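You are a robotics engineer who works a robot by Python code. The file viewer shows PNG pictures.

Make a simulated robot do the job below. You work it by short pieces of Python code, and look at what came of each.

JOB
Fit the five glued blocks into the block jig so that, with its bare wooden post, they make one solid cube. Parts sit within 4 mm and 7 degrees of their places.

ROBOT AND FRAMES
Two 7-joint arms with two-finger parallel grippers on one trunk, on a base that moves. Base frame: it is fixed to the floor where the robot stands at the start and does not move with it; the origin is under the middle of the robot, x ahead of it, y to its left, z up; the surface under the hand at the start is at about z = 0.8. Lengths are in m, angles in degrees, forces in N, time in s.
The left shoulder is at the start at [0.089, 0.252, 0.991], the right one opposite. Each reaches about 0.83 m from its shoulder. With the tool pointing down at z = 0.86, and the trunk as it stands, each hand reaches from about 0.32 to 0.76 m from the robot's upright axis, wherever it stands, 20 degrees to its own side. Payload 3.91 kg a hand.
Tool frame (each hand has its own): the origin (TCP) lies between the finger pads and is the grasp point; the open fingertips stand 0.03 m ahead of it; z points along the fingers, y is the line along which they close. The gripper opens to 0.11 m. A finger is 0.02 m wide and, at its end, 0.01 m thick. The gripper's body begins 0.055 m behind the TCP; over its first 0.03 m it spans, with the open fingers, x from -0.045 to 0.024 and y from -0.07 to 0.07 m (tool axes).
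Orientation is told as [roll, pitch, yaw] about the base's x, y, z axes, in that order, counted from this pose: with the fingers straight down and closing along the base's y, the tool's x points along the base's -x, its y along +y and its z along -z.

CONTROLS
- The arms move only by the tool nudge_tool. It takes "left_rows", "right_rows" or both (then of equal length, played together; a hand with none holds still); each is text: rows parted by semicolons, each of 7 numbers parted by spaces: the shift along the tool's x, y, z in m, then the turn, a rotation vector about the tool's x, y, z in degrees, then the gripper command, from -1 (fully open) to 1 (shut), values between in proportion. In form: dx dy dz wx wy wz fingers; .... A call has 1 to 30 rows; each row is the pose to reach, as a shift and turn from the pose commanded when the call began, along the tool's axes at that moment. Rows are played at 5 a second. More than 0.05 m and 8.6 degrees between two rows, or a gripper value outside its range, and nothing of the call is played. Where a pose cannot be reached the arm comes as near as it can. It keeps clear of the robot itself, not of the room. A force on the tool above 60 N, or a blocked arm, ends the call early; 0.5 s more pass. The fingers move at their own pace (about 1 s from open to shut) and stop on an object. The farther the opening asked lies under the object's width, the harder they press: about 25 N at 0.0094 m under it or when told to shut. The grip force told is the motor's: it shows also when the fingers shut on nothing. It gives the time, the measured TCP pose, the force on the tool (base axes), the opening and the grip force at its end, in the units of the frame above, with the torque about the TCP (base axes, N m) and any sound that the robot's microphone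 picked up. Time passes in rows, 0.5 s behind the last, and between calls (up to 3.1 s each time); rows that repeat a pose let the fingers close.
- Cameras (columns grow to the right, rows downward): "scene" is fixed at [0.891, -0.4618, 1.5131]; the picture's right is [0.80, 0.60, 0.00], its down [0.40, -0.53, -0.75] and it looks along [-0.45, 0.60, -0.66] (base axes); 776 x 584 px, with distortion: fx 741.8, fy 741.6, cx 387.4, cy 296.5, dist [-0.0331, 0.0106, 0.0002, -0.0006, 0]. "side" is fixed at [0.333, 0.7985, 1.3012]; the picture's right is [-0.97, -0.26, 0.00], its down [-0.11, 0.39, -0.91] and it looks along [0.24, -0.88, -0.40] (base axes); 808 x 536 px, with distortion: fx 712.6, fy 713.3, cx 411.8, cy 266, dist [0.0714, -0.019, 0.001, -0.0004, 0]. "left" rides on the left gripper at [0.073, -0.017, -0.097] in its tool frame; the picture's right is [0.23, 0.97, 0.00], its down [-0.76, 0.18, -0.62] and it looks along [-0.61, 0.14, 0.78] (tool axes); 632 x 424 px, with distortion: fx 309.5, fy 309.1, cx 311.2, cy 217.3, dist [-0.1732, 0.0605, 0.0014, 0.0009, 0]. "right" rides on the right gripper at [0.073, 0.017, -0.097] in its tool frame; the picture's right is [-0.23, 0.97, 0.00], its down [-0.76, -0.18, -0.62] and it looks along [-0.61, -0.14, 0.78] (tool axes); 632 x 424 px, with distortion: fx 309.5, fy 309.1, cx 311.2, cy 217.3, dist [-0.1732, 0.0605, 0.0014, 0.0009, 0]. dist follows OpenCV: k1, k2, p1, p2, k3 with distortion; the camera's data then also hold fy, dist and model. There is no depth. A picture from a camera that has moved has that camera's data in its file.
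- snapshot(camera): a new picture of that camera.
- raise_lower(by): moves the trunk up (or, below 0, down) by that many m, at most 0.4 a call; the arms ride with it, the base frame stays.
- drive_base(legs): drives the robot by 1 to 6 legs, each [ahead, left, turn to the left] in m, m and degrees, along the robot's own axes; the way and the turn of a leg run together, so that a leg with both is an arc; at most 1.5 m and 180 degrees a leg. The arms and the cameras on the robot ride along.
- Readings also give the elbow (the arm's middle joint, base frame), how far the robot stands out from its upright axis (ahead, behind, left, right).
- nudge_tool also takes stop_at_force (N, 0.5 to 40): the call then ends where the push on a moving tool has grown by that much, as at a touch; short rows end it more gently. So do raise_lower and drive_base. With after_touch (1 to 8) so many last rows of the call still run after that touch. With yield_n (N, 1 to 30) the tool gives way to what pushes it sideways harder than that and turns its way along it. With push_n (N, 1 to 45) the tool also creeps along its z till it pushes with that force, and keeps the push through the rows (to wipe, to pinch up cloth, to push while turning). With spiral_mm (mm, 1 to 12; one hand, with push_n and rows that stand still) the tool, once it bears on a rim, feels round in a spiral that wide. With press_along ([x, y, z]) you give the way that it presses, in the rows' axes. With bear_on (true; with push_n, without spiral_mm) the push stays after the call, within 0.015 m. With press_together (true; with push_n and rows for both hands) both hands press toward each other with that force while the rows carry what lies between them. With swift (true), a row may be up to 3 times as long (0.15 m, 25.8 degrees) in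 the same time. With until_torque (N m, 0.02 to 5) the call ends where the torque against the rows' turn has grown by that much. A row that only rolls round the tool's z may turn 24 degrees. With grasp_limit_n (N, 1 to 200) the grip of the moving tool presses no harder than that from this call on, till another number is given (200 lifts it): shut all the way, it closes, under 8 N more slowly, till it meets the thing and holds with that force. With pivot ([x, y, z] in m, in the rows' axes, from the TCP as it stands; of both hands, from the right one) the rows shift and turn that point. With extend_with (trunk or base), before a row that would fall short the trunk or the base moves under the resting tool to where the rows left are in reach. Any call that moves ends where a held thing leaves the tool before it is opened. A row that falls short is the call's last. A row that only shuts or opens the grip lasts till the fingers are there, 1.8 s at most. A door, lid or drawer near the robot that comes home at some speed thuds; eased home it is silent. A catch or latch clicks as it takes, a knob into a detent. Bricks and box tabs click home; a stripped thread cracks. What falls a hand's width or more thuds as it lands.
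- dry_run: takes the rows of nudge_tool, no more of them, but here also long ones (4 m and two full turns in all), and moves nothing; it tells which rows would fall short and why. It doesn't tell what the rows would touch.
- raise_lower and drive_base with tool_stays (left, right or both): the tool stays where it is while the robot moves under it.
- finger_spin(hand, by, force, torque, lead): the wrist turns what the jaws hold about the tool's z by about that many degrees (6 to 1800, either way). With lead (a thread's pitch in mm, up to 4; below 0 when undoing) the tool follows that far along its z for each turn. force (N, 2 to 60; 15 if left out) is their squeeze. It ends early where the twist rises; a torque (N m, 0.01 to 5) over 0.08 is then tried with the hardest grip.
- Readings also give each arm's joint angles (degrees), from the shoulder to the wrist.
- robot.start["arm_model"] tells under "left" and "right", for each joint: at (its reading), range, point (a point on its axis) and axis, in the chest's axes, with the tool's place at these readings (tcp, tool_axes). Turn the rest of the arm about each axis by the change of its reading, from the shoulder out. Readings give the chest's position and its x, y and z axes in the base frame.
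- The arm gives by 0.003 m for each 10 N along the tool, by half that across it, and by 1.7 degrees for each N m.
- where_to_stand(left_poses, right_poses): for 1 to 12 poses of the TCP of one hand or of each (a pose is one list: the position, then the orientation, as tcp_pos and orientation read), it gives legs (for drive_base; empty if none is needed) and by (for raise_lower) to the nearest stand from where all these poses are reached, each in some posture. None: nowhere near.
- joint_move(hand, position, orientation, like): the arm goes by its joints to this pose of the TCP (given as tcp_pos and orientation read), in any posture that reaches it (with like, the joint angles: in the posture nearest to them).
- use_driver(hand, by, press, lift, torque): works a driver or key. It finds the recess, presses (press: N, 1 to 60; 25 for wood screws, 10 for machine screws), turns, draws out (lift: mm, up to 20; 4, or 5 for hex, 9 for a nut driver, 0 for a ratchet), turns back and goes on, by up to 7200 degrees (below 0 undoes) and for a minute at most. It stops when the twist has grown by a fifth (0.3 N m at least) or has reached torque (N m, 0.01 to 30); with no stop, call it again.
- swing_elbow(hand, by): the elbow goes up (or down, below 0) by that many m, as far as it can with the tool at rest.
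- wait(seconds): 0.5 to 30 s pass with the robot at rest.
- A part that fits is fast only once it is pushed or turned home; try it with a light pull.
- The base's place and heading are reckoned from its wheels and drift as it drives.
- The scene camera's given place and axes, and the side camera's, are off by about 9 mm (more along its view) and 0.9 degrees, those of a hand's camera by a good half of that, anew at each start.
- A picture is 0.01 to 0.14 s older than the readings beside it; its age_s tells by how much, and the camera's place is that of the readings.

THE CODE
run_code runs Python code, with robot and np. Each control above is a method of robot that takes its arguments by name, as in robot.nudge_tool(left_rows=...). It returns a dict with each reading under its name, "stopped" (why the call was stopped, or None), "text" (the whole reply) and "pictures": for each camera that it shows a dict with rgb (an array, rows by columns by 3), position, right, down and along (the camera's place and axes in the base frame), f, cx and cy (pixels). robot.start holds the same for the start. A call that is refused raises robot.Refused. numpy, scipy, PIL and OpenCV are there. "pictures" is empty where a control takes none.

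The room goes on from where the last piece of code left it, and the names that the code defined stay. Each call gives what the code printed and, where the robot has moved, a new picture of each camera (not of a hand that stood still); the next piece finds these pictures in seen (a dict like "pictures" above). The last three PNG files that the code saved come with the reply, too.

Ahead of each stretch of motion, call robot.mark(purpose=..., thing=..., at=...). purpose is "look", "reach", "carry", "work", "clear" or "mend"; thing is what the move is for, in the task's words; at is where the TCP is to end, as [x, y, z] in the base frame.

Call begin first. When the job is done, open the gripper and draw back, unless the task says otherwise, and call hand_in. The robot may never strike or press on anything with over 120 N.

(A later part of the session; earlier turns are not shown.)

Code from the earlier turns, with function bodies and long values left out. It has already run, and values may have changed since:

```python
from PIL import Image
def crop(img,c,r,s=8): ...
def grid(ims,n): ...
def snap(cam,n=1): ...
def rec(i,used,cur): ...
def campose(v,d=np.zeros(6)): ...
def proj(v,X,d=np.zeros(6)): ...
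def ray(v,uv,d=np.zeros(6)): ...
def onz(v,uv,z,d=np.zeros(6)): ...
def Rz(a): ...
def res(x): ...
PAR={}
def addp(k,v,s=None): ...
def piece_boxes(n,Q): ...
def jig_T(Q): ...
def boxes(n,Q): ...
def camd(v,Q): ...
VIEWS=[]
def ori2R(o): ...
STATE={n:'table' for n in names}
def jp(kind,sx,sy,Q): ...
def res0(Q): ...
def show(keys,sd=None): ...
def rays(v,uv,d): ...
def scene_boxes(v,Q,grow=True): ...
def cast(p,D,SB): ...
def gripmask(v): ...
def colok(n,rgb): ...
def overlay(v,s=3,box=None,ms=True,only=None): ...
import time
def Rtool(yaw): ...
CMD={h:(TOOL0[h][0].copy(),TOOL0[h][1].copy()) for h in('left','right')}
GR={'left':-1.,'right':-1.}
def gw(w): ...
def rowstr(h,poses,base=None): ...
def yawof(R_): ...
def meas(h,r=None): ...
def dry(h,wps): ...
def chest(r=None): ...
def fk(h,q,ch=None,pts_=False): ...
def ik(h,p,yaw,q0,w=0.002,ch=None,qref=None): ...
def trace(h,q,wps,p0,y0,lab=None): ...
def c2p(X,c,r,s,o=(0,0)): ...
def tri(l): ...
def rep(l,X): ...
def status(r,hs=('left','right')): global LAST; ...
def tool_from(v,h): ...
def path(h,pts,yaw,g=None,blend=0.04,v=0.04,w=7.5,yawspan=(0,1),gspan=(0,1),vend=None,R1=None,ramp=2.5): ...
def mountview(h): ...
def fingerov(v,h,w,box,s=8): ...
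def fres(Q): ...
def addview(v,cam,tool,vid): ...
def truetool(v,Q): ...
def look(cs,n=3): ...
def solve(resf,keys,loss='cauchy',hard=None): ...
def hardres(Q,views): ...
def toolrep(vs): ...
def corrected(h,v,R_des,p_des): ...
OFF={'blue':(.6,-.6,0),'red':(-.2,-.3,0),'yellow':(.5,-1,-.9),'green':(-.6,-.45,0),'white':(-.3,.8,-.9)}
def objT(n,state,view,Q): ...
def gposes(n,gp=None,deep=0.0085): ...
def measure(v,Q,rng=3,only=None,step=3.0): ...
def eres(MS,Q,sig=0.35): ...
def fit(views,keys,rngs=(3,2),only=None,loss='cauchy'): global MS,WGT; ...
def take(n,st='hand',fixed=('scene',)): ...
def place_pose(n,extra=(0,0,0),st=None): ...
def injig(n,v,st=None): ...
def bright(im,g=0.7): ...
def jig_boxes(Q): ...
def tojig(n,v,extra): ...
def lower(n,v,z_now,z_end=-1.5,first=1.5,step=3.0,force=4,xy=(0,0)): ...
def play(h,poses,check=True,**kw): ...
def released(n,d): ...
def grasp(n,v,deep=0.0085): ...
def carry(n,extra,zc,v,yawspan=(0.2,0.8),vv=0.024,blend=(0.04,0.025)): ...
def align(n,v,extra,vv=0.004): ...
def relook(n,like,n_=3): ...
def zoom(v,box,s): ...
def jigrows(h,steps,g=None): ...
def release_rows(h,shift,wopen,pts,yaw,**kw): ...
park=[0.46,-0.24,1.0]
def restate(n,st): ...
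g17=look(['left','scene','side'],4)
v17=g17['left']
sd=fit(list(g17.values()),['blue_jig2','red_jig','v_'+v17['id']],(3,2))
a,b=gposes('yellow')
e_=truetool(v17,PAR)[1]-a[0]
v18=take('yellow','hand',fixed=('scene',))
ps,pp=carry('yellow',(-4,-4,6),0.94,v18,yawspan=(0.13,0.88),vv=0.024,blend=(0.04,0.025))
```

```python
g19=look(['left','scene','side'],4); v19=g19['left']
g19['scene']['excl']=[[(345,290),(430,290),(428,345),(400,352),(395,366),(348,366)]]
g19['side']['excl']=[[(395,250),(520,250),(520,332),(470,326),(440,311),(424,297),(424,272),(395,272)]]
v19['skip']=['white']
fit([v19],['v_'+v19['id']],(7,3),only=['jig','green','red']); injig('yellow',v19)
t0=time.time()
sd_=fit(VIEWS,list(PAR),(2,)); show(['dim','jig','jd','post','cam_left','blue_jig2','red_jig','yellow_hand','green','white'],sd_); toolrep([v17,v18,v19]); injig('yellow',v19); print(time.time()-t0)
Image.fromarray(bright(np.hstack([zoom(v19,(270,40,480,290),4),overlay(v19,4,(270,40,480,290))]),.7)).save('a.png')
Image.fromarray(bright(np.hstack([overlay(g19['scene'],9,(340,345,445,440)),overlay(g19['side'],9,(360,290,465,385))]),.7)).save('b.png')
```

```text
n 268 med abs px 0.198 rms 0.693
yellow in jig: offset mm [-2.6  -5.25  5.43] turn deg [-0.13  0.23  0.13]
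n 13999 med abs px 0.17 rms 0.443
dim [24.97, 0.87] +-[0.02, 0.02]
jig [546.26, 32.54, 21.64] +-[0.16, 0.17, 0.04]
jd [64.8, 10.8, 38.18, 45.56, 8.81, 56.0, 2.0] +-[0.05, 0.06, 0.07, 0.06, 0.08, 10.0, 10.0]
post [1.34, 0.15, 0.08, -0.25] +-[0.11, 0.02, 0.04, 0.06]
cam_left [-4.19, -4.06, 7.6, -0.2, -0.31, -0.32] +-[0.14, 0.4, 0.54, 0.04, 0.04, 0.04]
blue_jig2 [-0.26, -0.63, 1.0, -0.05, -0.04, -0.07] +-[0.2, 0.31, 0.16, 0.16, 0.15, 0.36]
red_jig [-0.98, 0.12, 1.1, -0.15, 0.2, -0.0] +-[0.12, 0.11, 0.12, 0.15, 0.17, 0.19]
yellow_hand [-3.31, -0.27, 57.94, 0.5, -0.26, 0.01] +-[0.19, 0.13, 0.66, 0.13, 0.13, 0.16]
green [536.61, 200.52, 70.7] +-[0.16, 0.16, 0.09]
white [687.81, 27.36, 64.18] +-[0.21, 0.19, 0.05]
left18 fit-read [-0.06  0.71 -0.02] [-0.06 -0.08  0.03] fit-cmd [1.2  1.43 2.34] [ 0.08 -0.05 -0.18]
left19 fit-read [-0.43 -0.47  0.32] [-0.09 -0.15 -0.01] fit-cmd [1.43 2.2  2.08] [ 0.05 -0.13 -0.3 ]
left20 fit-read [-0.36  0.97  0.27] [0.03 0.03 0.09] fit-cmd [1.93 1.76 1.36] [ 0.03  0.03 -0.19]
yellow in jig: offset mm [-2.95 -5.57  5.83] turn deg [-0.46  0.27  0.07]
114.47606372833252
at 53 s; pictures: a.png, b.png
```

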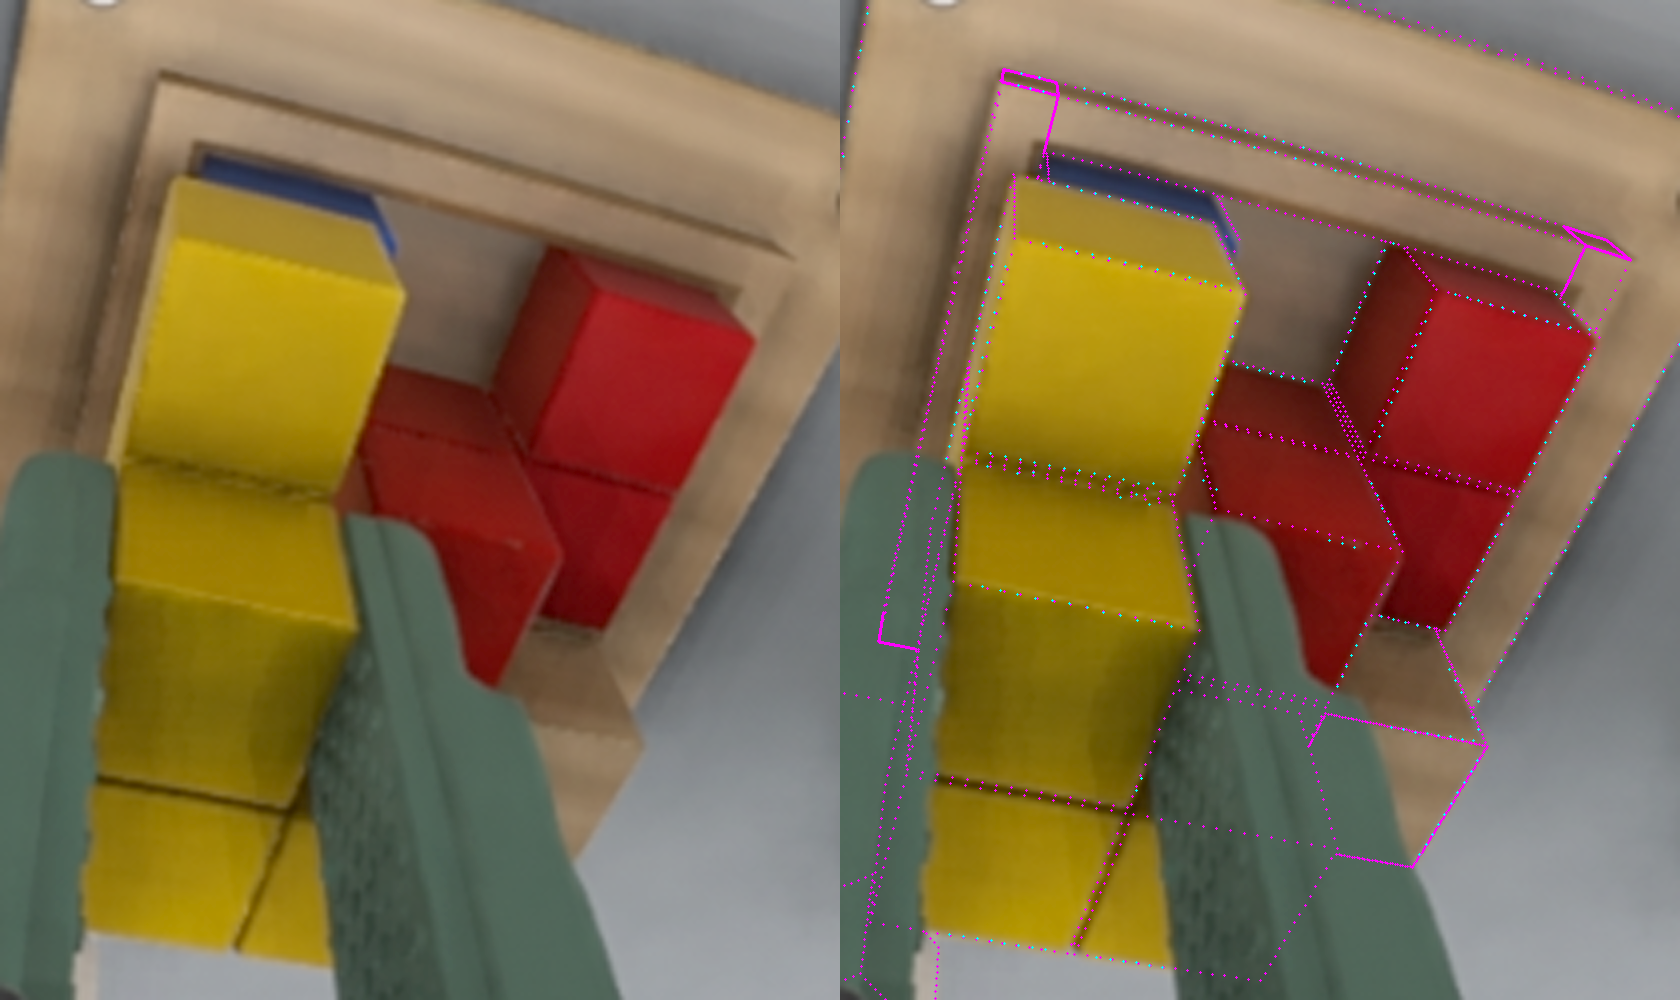

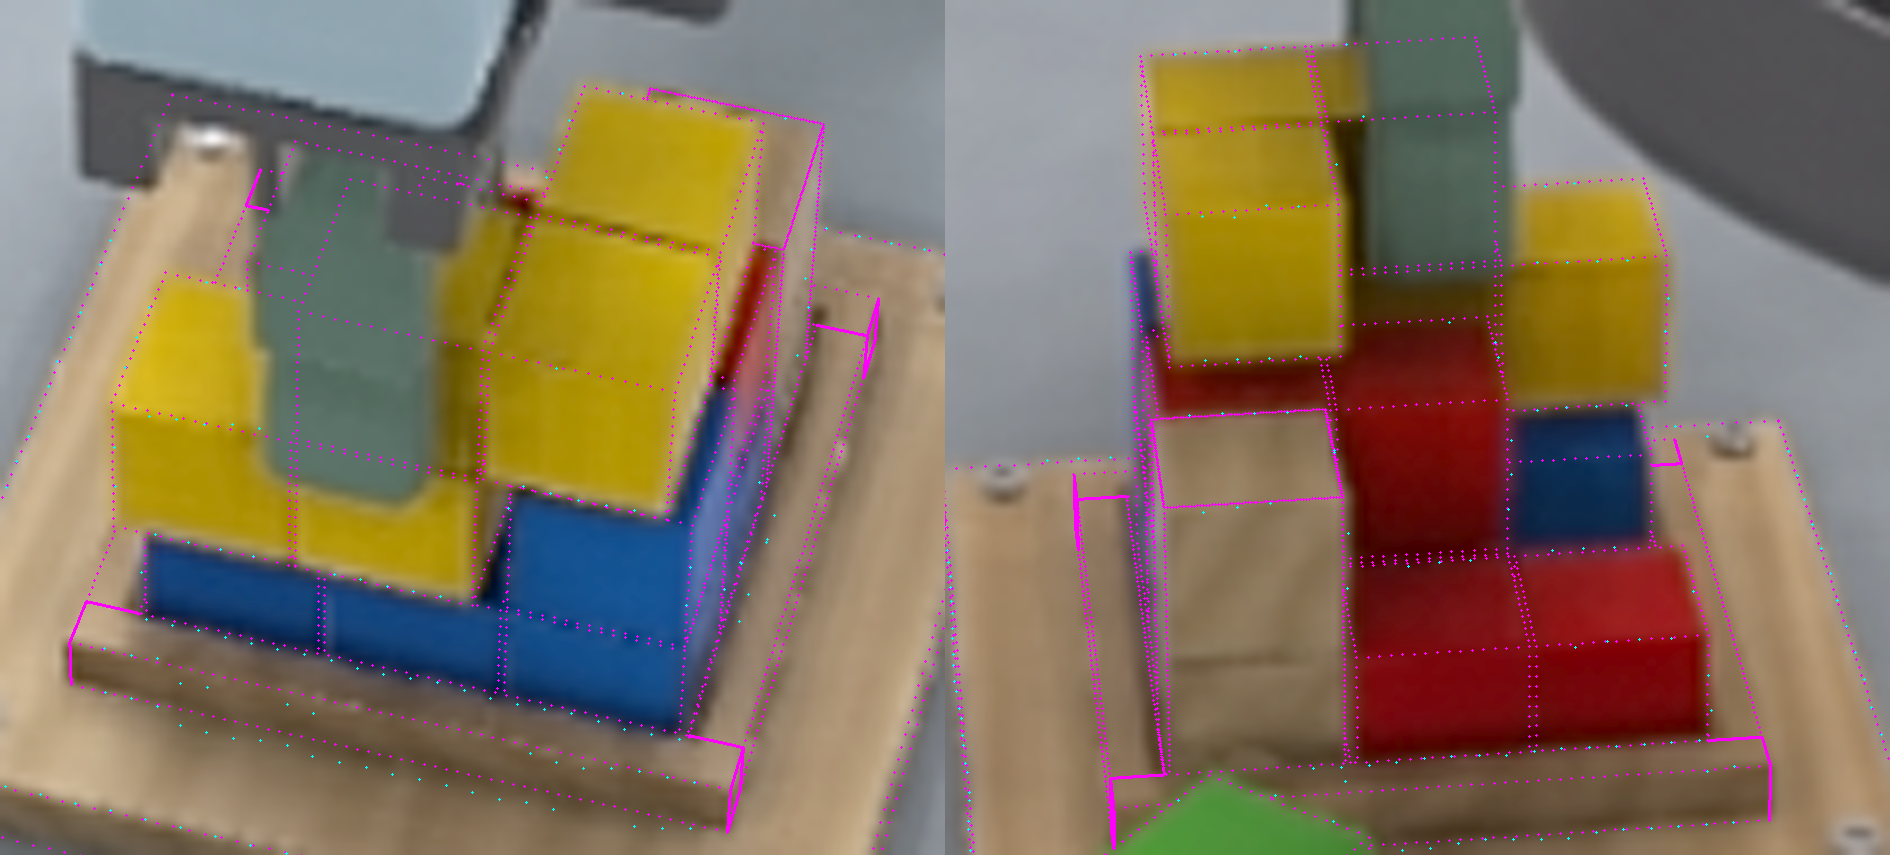

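```python
OFF['yellow']=(.3,-1.2,0.3)
ex=[(-2.2,-2.8,4.6),(-.6,-.8,3.6),(0,0,2.8),(0,0,1.5),(0,0,-.2),(0,0,-2)]
ps=[(*tojig('yellow',v19,e),1.0) for e in ex]
robot.mark(purpose='carry',thing='yellow block',at=place_pose('yellow')[1].round(4).tolist())
r=play('left',ps,stop_at_force=4)
g20,v20,d20=relook('yellow',g19)
```

```text
t 54.7 stopped stopped in row 6 (left hand): the force on the tool changed by as much as was asked; the commanded pose now lies on the row's line, as far along as the tool got
left [0.5529, 0.0074, 0.8934] [0.0, 0.0, 21.6] F [-0.5, 0.4, 0.2] T [-0.04, 0.01, -0.03] w 0.0242 24.2 [141.1, 10.2, -95.6, 79.2, 105.0, -90.0, 89.9]
["left joints allow a turn about the tool's z of: [260.0, -100.0]", "stopped in row 6 (left hand): the force on the tool changed by as much as was asked; the commanded pose now lies on the row's line, as far along as the tool got"]
rows 6 meas-cmd mm [1.78 1.83 3.31] deg [-0.   -0.   -0.21]
n 258 med abs px 0.181 rms 0.577
n 955 med abs px 0.199 rms 0.508
left21 fit-read [-0.65  0.04  0.74] [0.01 0.03 0.08] fit-cmd [1.13 1.87 0.73] [ 0.01  0.03 -0.14]
yellow in jig: offset mm [-0.41 -0.82  1.  ] turn deg [-0.48  0.28  0.05]
at 55 s; pictures: scene, left, side
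```

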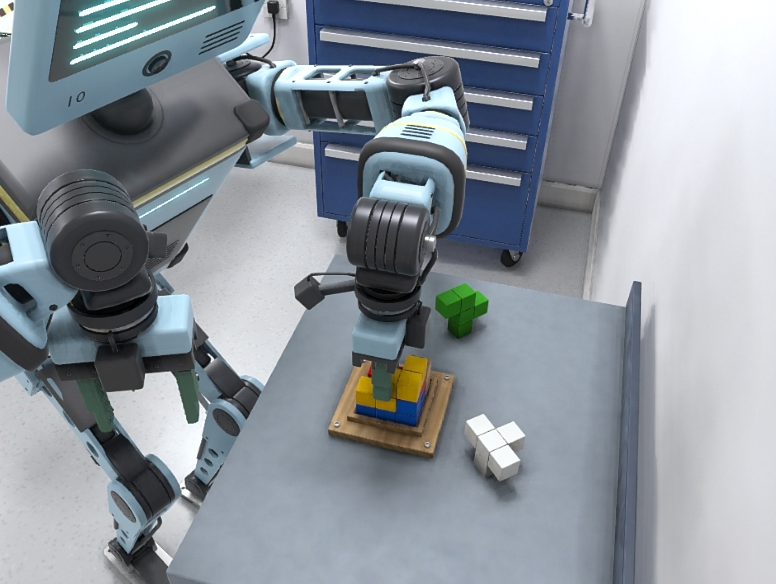

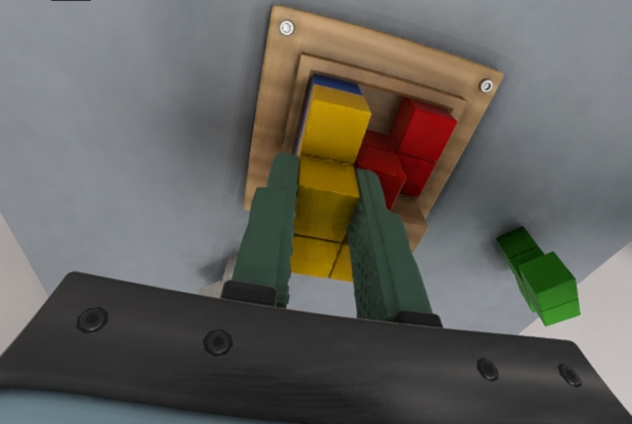

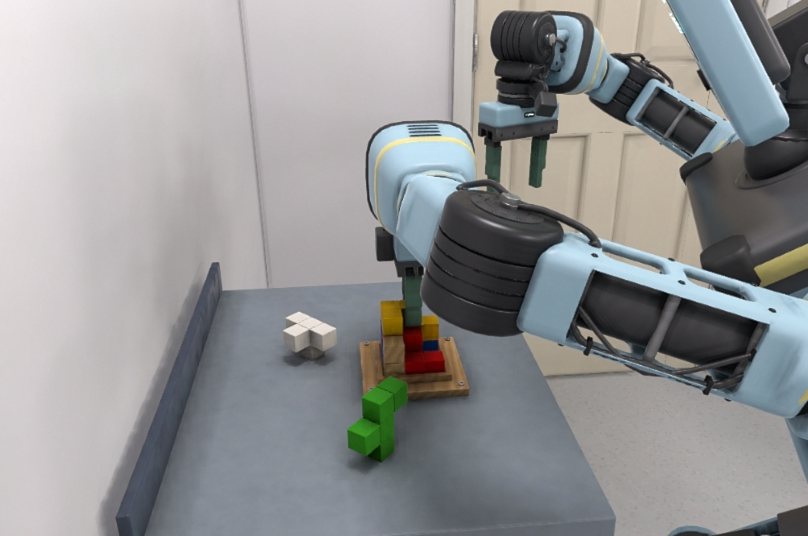

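```python
robot.mark(purpose='carry',thing='yellow block',at=place_pose('yellow')[1].round(4).tolist())
r=play('left',jigrows('left',[(0.9,-0.2,0.1)]))
g21,v21,d21=relook('yellow',g19)
a,b=gposes('green'); pre=a[0]+[0,0,0.040]; print(a)
if abs(d21[0]-.3)<0.9 and abs(d21[1]+1)<0.8:
    ps=release_rows('left',(0,0,0),0.042,[0.96,[pre[0],pre[1],0.96],pre],a[1],g=gw(0.072),blend=(0.035,0.03),yawspan=(0.22,0.85),gspan=(0.25,0.7),v=0.032,ramp=3.5)
    print(np.array([[*p_,yawof(R_),g_] for R_,p_,g_ in ps]).round(3).tolist())
    robot.mark(purpose='clear',thing='yellow block',at=ps[4][1].round(4).tolist())
```

```text
t 55.2 stopped None
left [0.5518, 0.0069, 0.8936] [0.0, 0.0, 21.6] F [-0.3, 0.6, 0.5] T [0.03, 0.05, -0.02] w 0.0242 24.8 [141.1, 10.0, -95.6, 78.9, 105.0, -90.1, 89.8]
["left joints allow a turn about the tool's z of: [260.0, -100.0]"]
rows 1 meas-cmd mm [-0.23  1.18  0.09] deg [-0.   -0.   -0.21]
n 253 med abs px 0.165 rms 0.573
n 931 med abs px 0.202 rms 0.538
left22 fit-read [ 0.88 -0.18  0.63] [ 0.02 -0.03  0.04] fit-cmd [0.65 1.   0.72] [ 0.02 -0.03 -0.18]
yellow in jig: offset mm [-0.21 -1.67  1.09] turn deg [-0.5   0.22  0.01]
(array([0.53248255, 0.18874254, 0.88196651]), np.float64(-19.301056987595008))
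[[0.552, 0.006, 0.894, 21.814, 0.236], [0.552, 0.006, 0.898, 21.814, 0.236], [0.552, 0.006, 0.911, 21.814, 0.236], [0.552, 0.006, 0.932, 21.814, 0.236], [0.55, 0.02, 0.956, 20.347, 0.233], [0.547, 0.049, 0.96, 13.901, 0.117], [0.545, 0.074, 0.96, 6.916, -0.018], [0.542, 0.098, 0.96, -0.07, -0.146], [0.54, 0.122, 0.96, -7.055, -0.258], [0.537, 0.149, 0.96, -14.036, -0.309], [0.534, 0.177, 0.956, -19.301, -0.309], [0.533, 0.188, 0.939, -19.301, -0.309], [0.532, 0.189, 0.926, -19.301, -0.309], [0.532, 0.189, 0.922, -19.301, -0.309]]
at 55 s; pictures: scene, side
```

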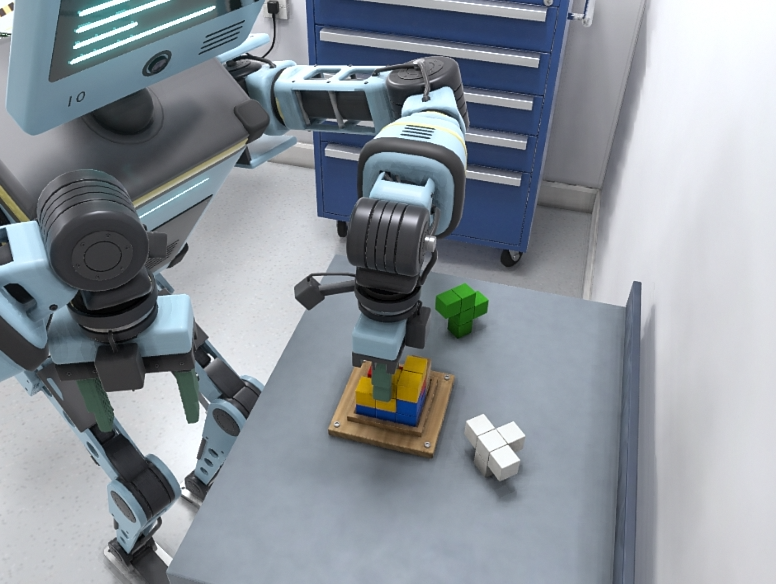

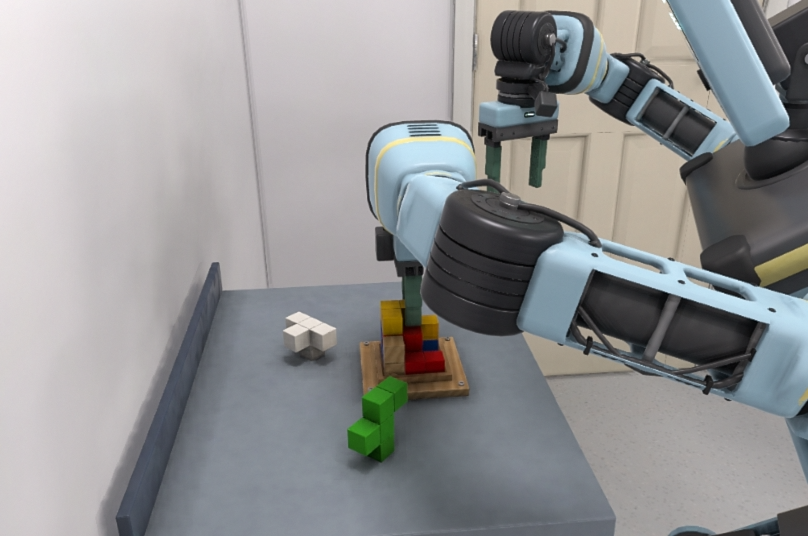

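```python
robot.mark(purpose='clear',thing='yellow block',at=pre.round(4).tolist())
r=play('left',ps)
released('yellow',(-0.2,-1.5,0.5))
restate('blue','jig3'); restate('red','jig3')
g22=look(['left','scene','side'],4); v22=g22['left']
```

```text
t 58.6 stopped None
left [0.5328, 0.1888, 0.9225] [0.2, -0.2, -19.7] F [0.2, -0.7, -0.2] T [-0.01, -0.02, -0.03] w 0.0723 0.1 [140.5, 39.1, -90.0, 98.8, 102.5, -97.3, 40.6]
["left joints allow a turn about the tool's z of: [210.0, -130.0]"]
rows 14 meas-cmd mm [0.32 0.06 0.53] deg [ 0.12 -0.26 -0.4 ]
at 59 s; pictures: scene, left, side
```

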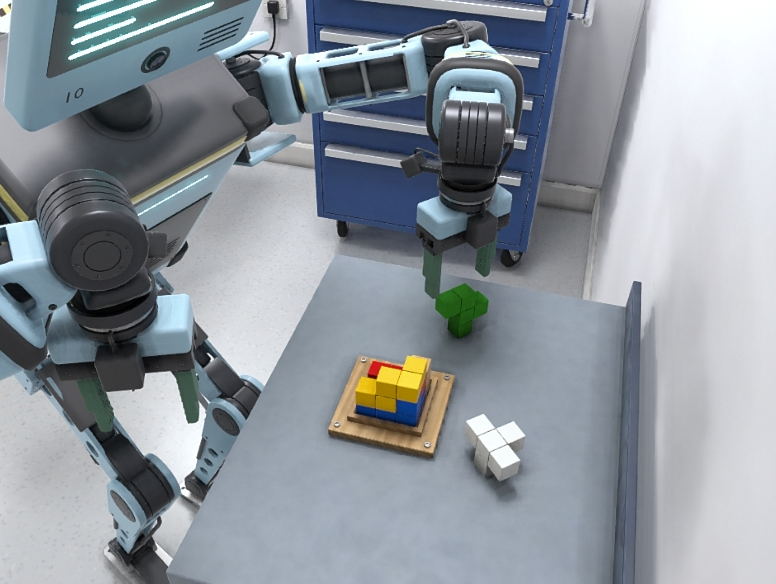

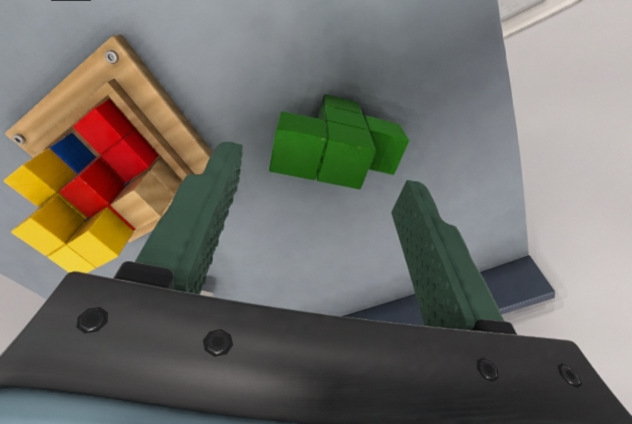

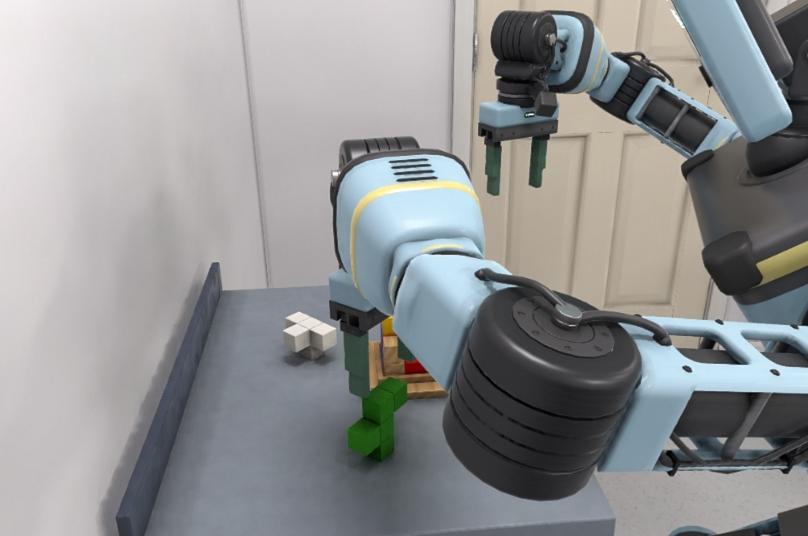

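```python
VIEWS[:]=[v for v in VIEWS if v is not g22['side']]; del g22['side']
v22['skip']=['white']
fit([v22],['v_'+v22['id']],(7,3),only=['jig','green'])
sd=fit(list(g22.values()),['blue_jig3','red_jig3','yellow_jig','v_'+v22['id']],(4,3,2)); show(['blue_jig3','red_jig3','yellow_jig'],sd); toolrep([v22])
for m in MS:
    if m[0] is v22: print(m[1],len(m[3]),np.median(abs(eres([m],PAR,1))).round(2))
Image.fromarray(bright(overlay(v22,4,(0,20,430,290)),.8)).save('a.png')
a,b=gposes('green'); e_=truetool(v22,PAR)[1]-a[0]; print(e_)
if np.linalg.norm(e_[:2])<0.006: r=grasp('green',v22,0.009)
```

```text
n 295 med abs px 0.185 rms 0.363
n 814 med abs px 0.162 rms 0.466
blue_jig3 [-0.14, -0.91, 1.02, -0.04, -0.02, 0.04] +-[0.2, 0.54, 0.29, 0.17, 0.17, 0.49]
red_jig3 [-1.02, 0.25, 1.14, -0.2, 0.2, 0.02] +-[0.2, 0.32, 0.26, 0.16, 0.17, 0.34]
yellow_jig [-0.27, -1.64, 0.97, -0.12, -0.09, -0.08] +-[0.12, 0.19, 0.12, 0.18, 0.15, 0.23]
left23 fit-read [-0.59  0.22 -0.08] [-0.03  0.18 -0.12] fit-cmd [-0.27  0.27  0.45] [ 0.09 -0.07 -0.52]
yellow 102 0.18
green 130 0.18
blue 13 0.45
red 96 0.17
jig 170 0.15
[-0.00027156  0.00027369  0.04045165]
correction [  0.3  -0.3 -40. ] 0.52
t 61.1 stopped None
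left [0.5336, 0.1884, 0.8811] [0.1, -0.1, -18.9] F [0.0, -0.4, -0.1] T [0.01, 0.02, 0.02] w 0.0488 25.1 [136.4, 39.8, -91.2, 100.7, 98.8, -93.9, 42.2]
["left joints allow a turn about the tool's z of: [210.0, -130.0]"]
rows 8 meas-cmd mm [ 0.85 -0.07 -0.91] deg [ 0.06 -0.13 -0.12]
at 61 s; pictures: scene, left, side, a.png
```

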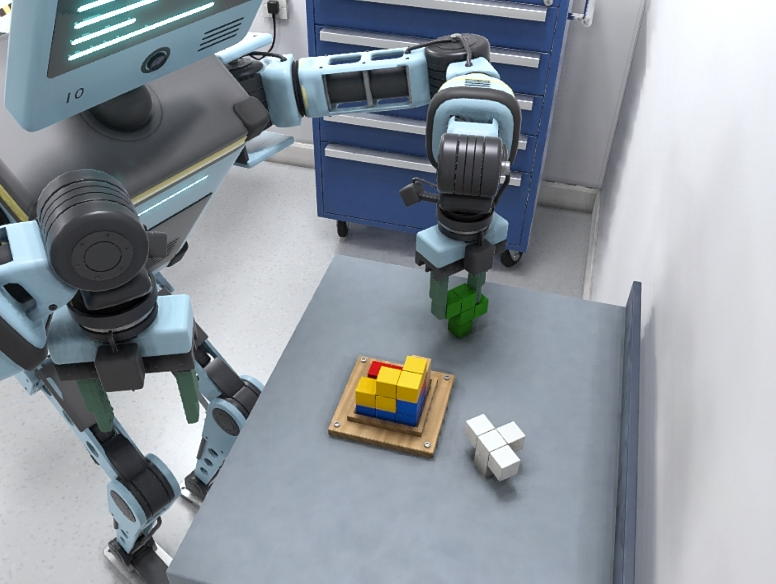

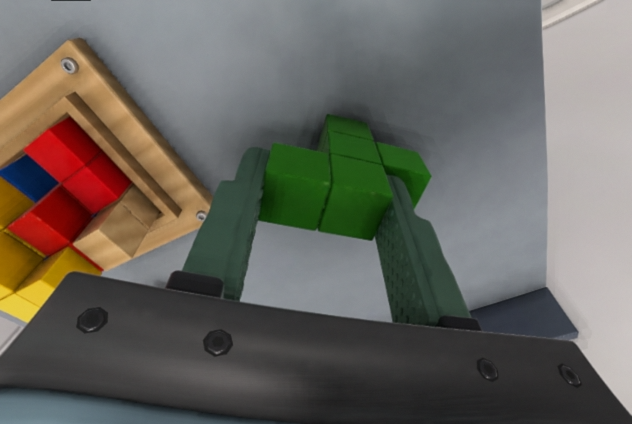

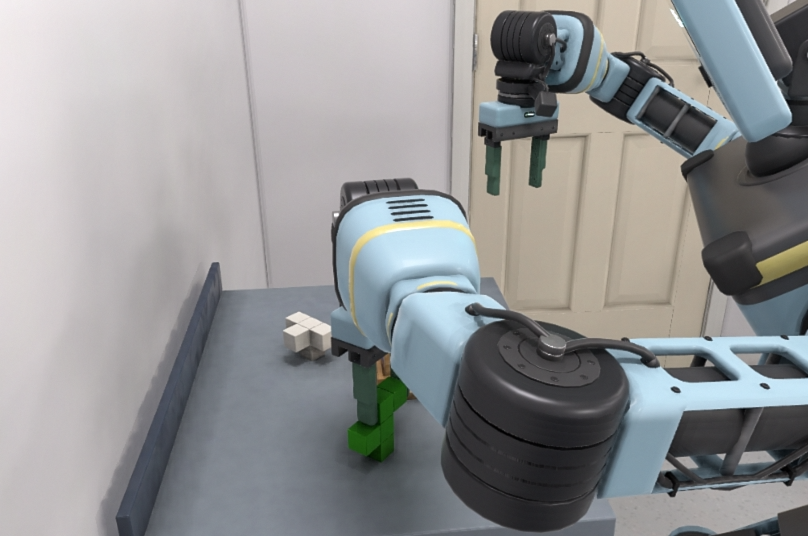

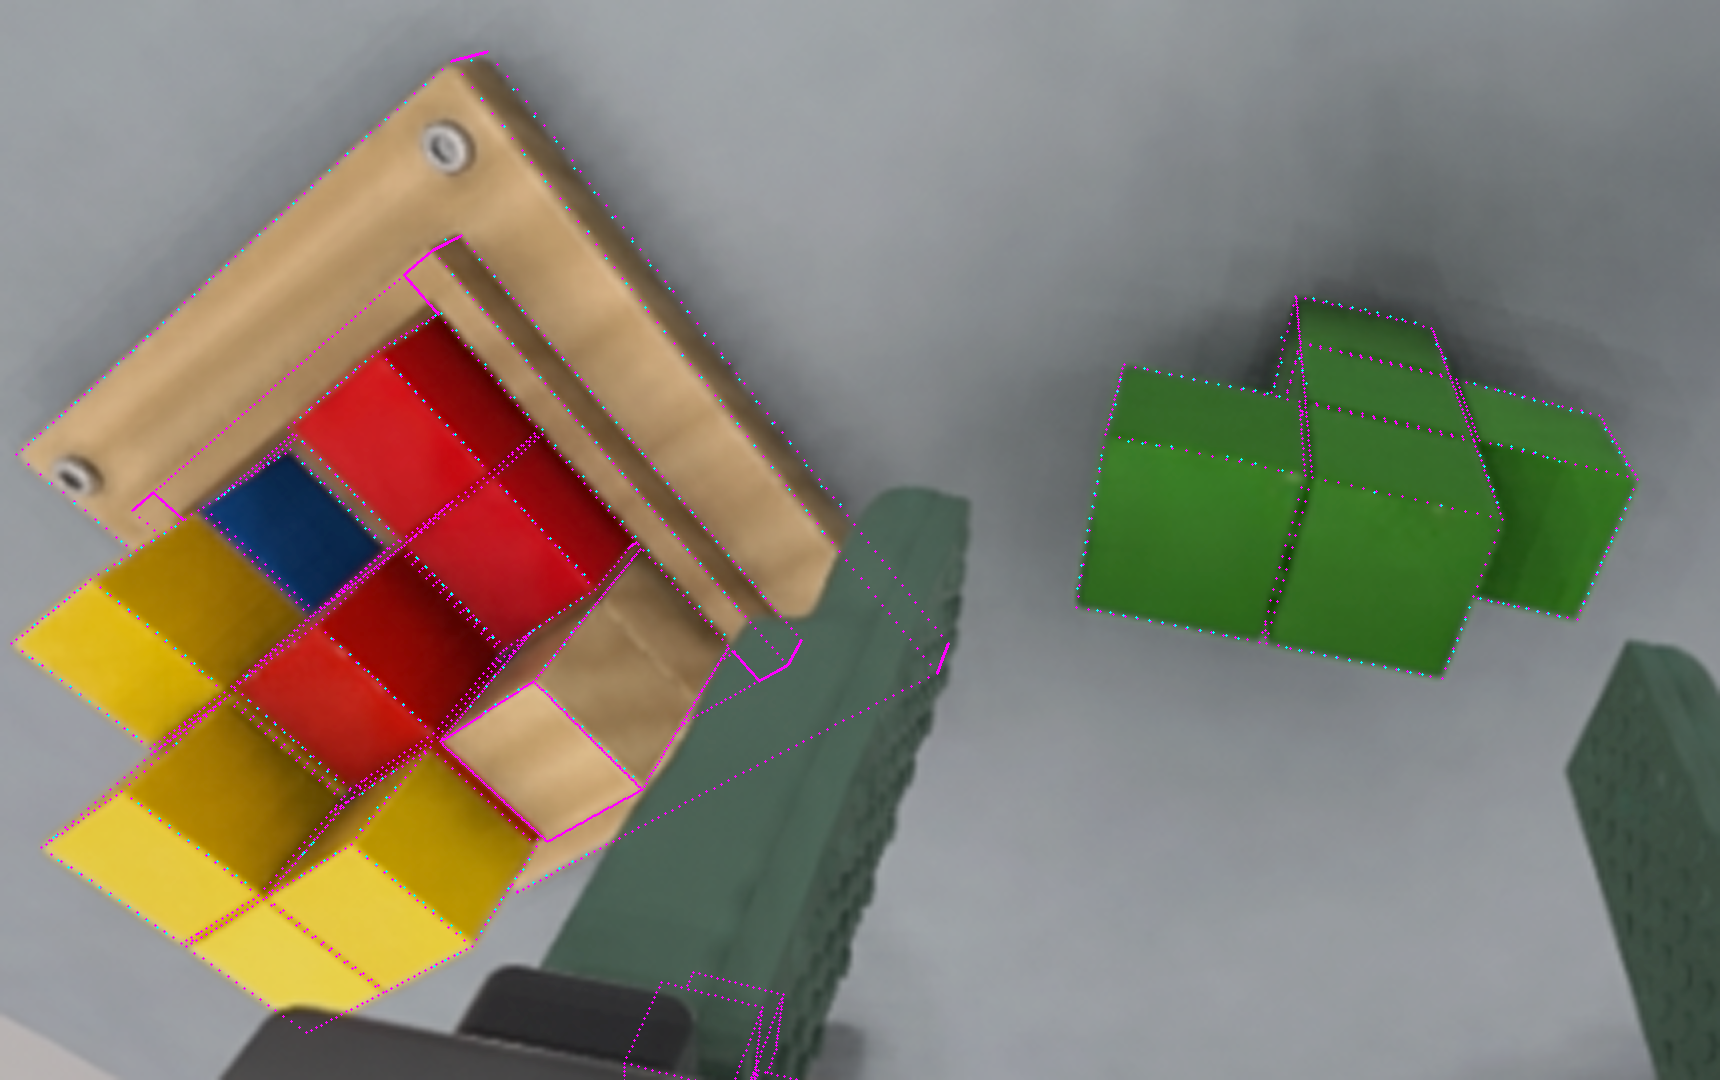

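```python
v23=take('green','hand',fixed=('scene',))
OFF['green']=(-.6,-.3,1.0)
ps,pp=carry('green',(-4.5,2.2,31),0.978,v23,yawspan=(0.2,0.8),vv=0.024,blend=(0.04,0.02))
Rj,pj=jig_T(PAR)
print(np.array([[*((p_-pj)@Rj*1000),yawof(R_)] for R_,p_,_ in ps]).round(0).tolist(),len(ps))
if abs(PAR['green_hand'][0])<0.003:
    robot.mark(purpose='carry',thing='green block',at=pp.round(4).tolist())
    r=play('left',ps)
```

```text
n 462 med abs px 0.222 rms 0.524
green_hand [0.49, 12.48, 82.79, 0.24, 0.12, 0.26] +-[0.16, 0.15, 0.18, 0.19, 0.22, 0.16]
left24 fit-read [-0.7   0.43  1.1 ] [-0.01 -0.06  0.04] fit-cmd [0.15 0.36 0.19] [ 0.05 -0.19 -0.07]
moved by grasp [ 0.14  0.35 -0.  ] [0.02 0.08 0.7 ]
[[45.0, 150.0, 75.0, -19.0], [45.0, 150.0, 83.0, -19.0], [45.0, 150.0, 98.0, -19.0], [45.0, 150.0, 119.0, -19.0], [44.0, 149.0, 142.0, -17.0], [39.0, 137.0, 161.0, -13.0], [30.0, 117.0, 168.0, -8.0], [20.0, 96.0, 168.0, -2.0], [10.0, 75.0, 168.0, 4.0], [0.0, 54.0, 168.0, 10.0], [-10.0, 32.0, 168.0, 16.0], [-20.0, 11.0, 168.0, 20.0], [-29.0, -8.0, 161.0, 21.0], [-30.0, -11.0, 141.0, 21.0], [-30.0, -11.0, 126.0, 21.0], [-30.0, -11.0, 118.0, 21.0], [-30.0, -11.0, 115.0, 21.0]] 17
t 64.8 stopped None
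left [0.5236, 0.0107, 0.9248] [-0.1, -0.2, 20.8] F [0.7, 0.4, -0.5] T [-0.01, -0.01, 0.0] w 0.0488 25.3 [143.5, 12.7, -93.0, 85.7, 106.8, -92.2, 93.7]
["left joints allow a turn about the tool's z of: [260.0, -80.0]"]
rows 17 meas-cmd mm [ 1.25 -0.59 -0.02] deg [-0.02 -0.22 -0.66]
at 65 s; pictures: scene, left, side
```

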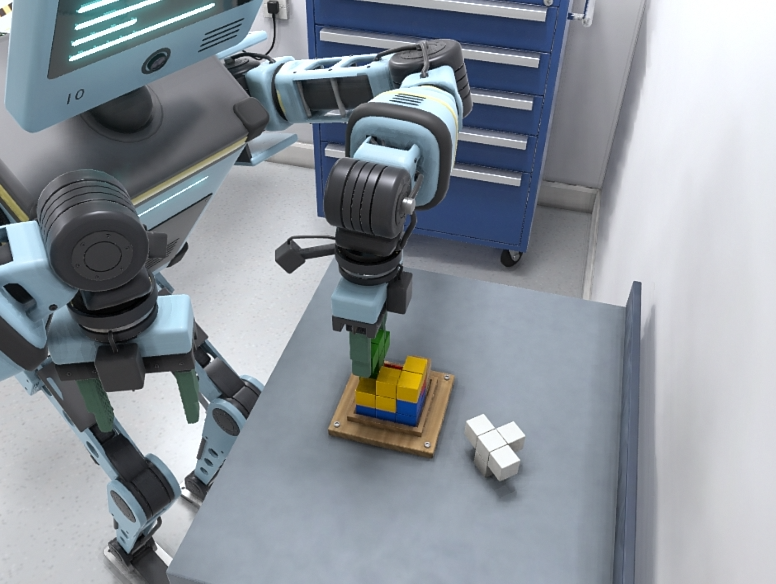

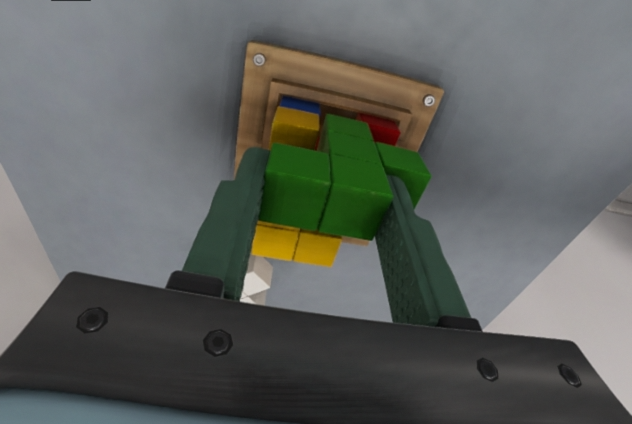

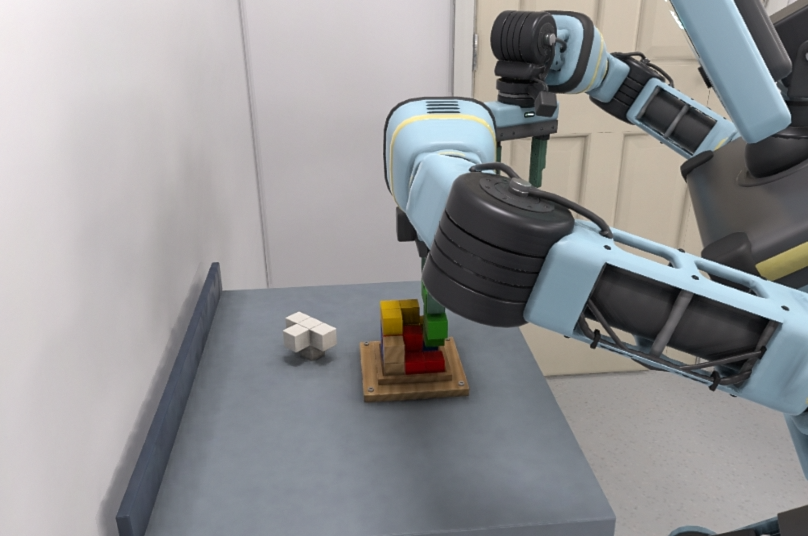

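```python
g24=look(['left','scene','side'],4); v24=g24['left']
g24['scene']['excl']=[[(325,280),(415,280),(390,332),(330,338)]]
g24['side']['excl']=[[(415,250),(530,250),(530,330),(470,324),(440,310),(420,290)]]
v24['skip']=['white']
fit([v24],['v_'+v24['id']],(7,3),only=['jig','yellow','red','blue']); injig('green',v24)
vs=list(g22.values())+list(v23['grp'].values())+list(g24.values())
sd=fit(vs,['blue_jig3','red_jig3','yellow_jig','green_hand']+['v_'+v['id'] for v in(v22,v23,v24)],(3,2)); show(['blue_jig3','red_jig3','yellow_jig','green_hand'],sd); toolrep([v23,v24]); injig('green',v24)
Image.fromarray(bright(np.hstack([zoom(v24,(230,30,450,280),4),overlay(v24,4,(230,30,450,280))]),.7)).save('a.png')
Image.fromarray(bright(np.hstack([overlay(g24['scene'],9,(335,325,440,430)),overlay(g24['side'],9,(360,285,465,390))]),.7)).save('b.png')
```

```text
n 206 med abs px 0.25 rms 0.631
green in jig: offset mm [-3.67  1.3  31.92] turn deg [-0.19  0.04 -0.5 ]
n 2069 med abs px 0.204 rms 0.524
blue_jig3 [-0.11, -0.94, 1.06, -0.05, -0.01, 0.03] +-[0.17, 0.39, 0.29, 0.17, 0.17, 0.36]
red_jig3 [-0.93, 0.07, 1.21, -0.32, 0.23, 0.13] +-[0.16, 0.19, 0.15, 0.15, 0.16, 0.27]
yellow_jig [-0.26, -1.73, 0.99, -0.15, -0.01, -0.12] +-[0.09, 0.13, 0.09, 0.17, 0.13, 0.16]
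green_hand [0.68, 12.41, 82.72, 0.39, 0.16, 0.13] +-[0.09, 0.12, 0.14, 0.11, 0.17, 0.12]
left24 fit-read [-0.64  0.42  1.08] [-0.01 -0.05  0.04] fit-cmd [0.2  0.35 0.17] [ 0.05 -0.18 -0.08]
left25 fit-read [0.1  0.86 0.26] [ 0.06 -0.01  0.1 ] fit-cmd [1.35 0.27 0.24] [ 0.04 -0.23 -0.56]
green in jig: offset mm [-3.93  1.16 32.09] turn deg [-0.21  0.16 -0.61]
at 65 s; pictures: a.png, b.png
```

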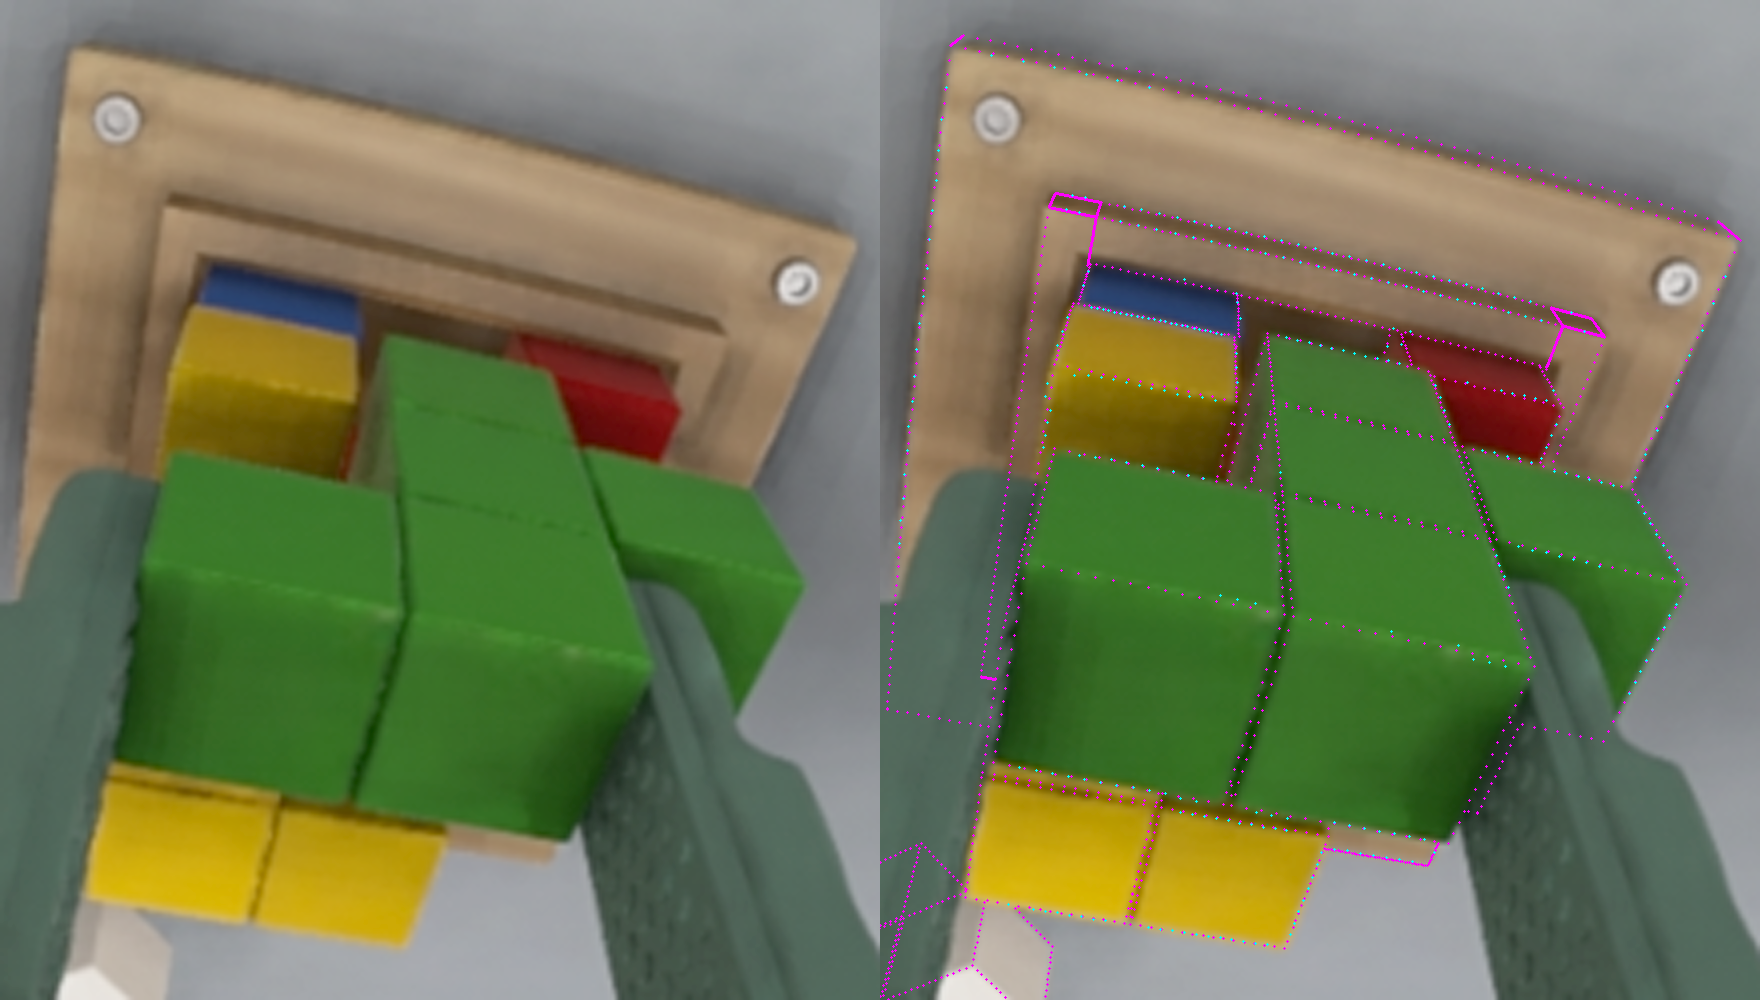

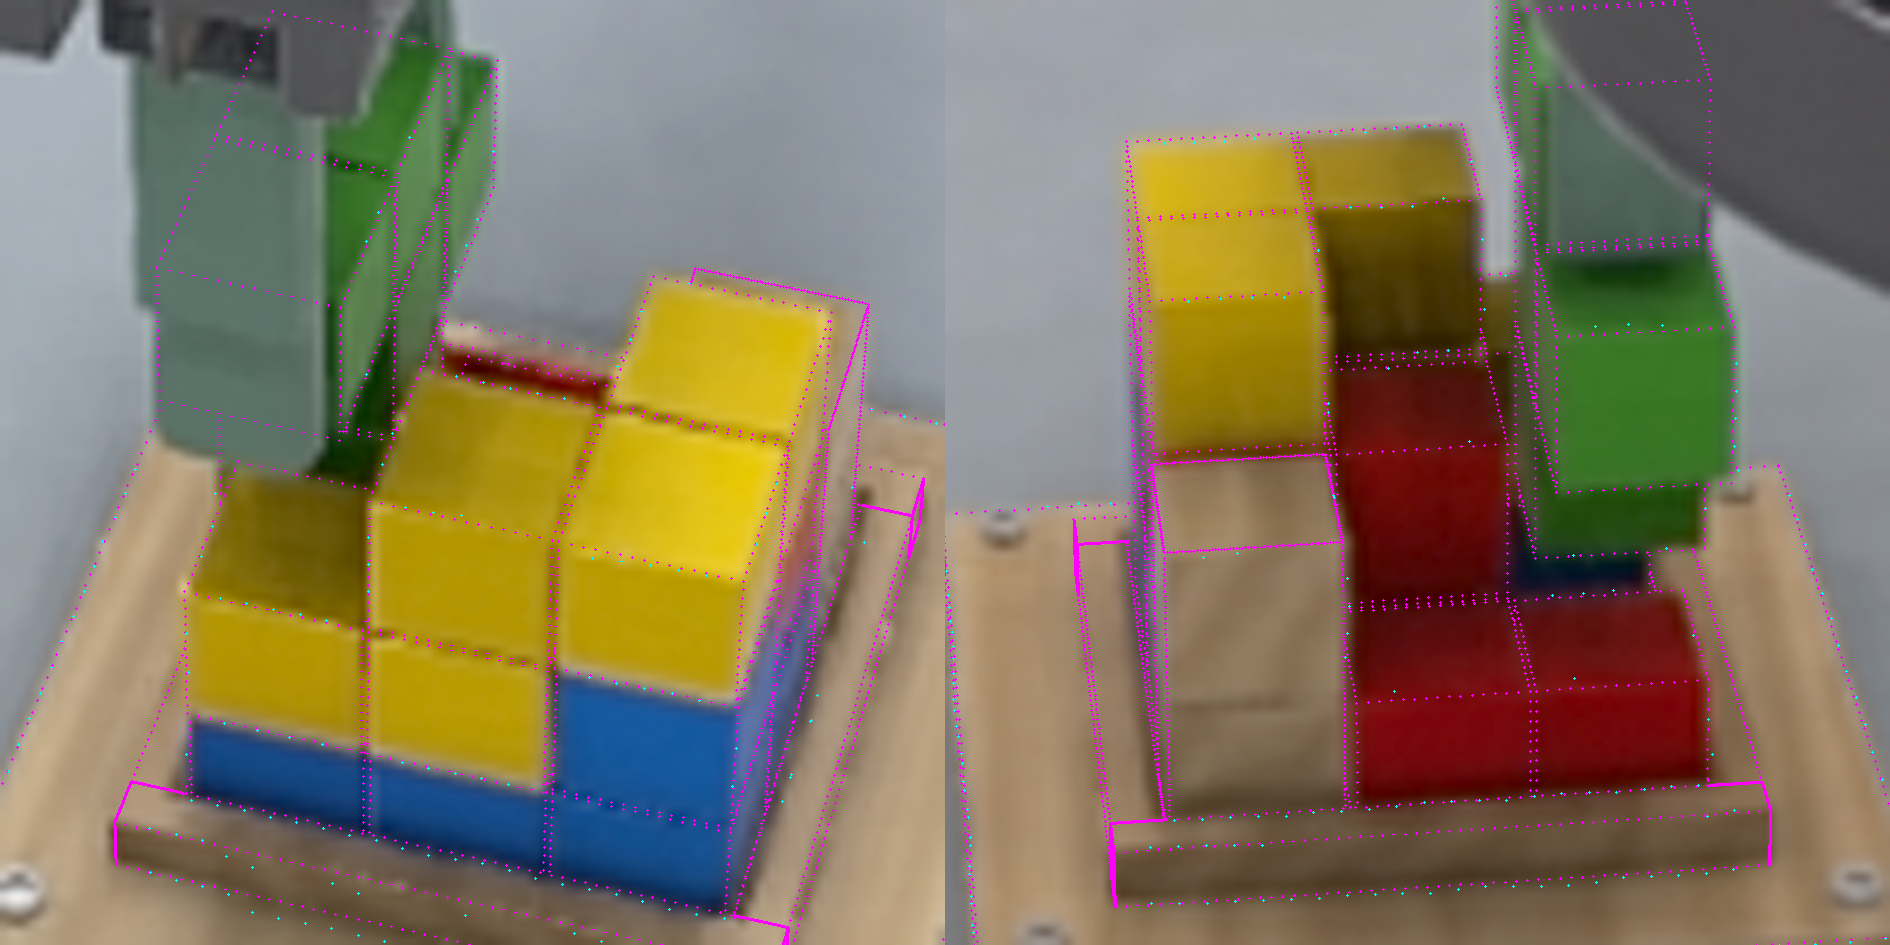

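```python
r=align('green',v24,(-2.2,0.2,27.5))
g25,v25,d25=relook('green',g24)
```

```text
step mm [ 1.63 -0.7  -3.59]
t 65.7 stopped None
left [0.525, 0.012, 0.9208] [-0.1, -0.2, 21.9] F [0.8, -0.2, -0.8] T [-0.02, 0.01, 0.02] w 0.0488 25.2 [143.2, 12.6, -93.3, 85.4, 106.4, -91.8, 94.5]
["left joints allow a turn about the tool's z of: [260.0, -80.0]"]
rows 3 meas-cmd mm [ 1.02  1.41 -0.43] deg [-0.02 -0.22 -0.17]
n 207 med abs px 0.197 rms 0.652
n 807 med abs px 0.234 rms 0.599
left26 fit-read [ 0.67 -0.77  0.09] [ 0.04 -0.08  0.06] fit-cmd [ 1.69  0.65 -0.34] [ 0.03 -0.3  -0.11]
green in jig: offset mm [-2.36  0.07 27.91] turn deg [-0.25  0.1   0.44]
at 66 s; pictures: scene, left, side
```

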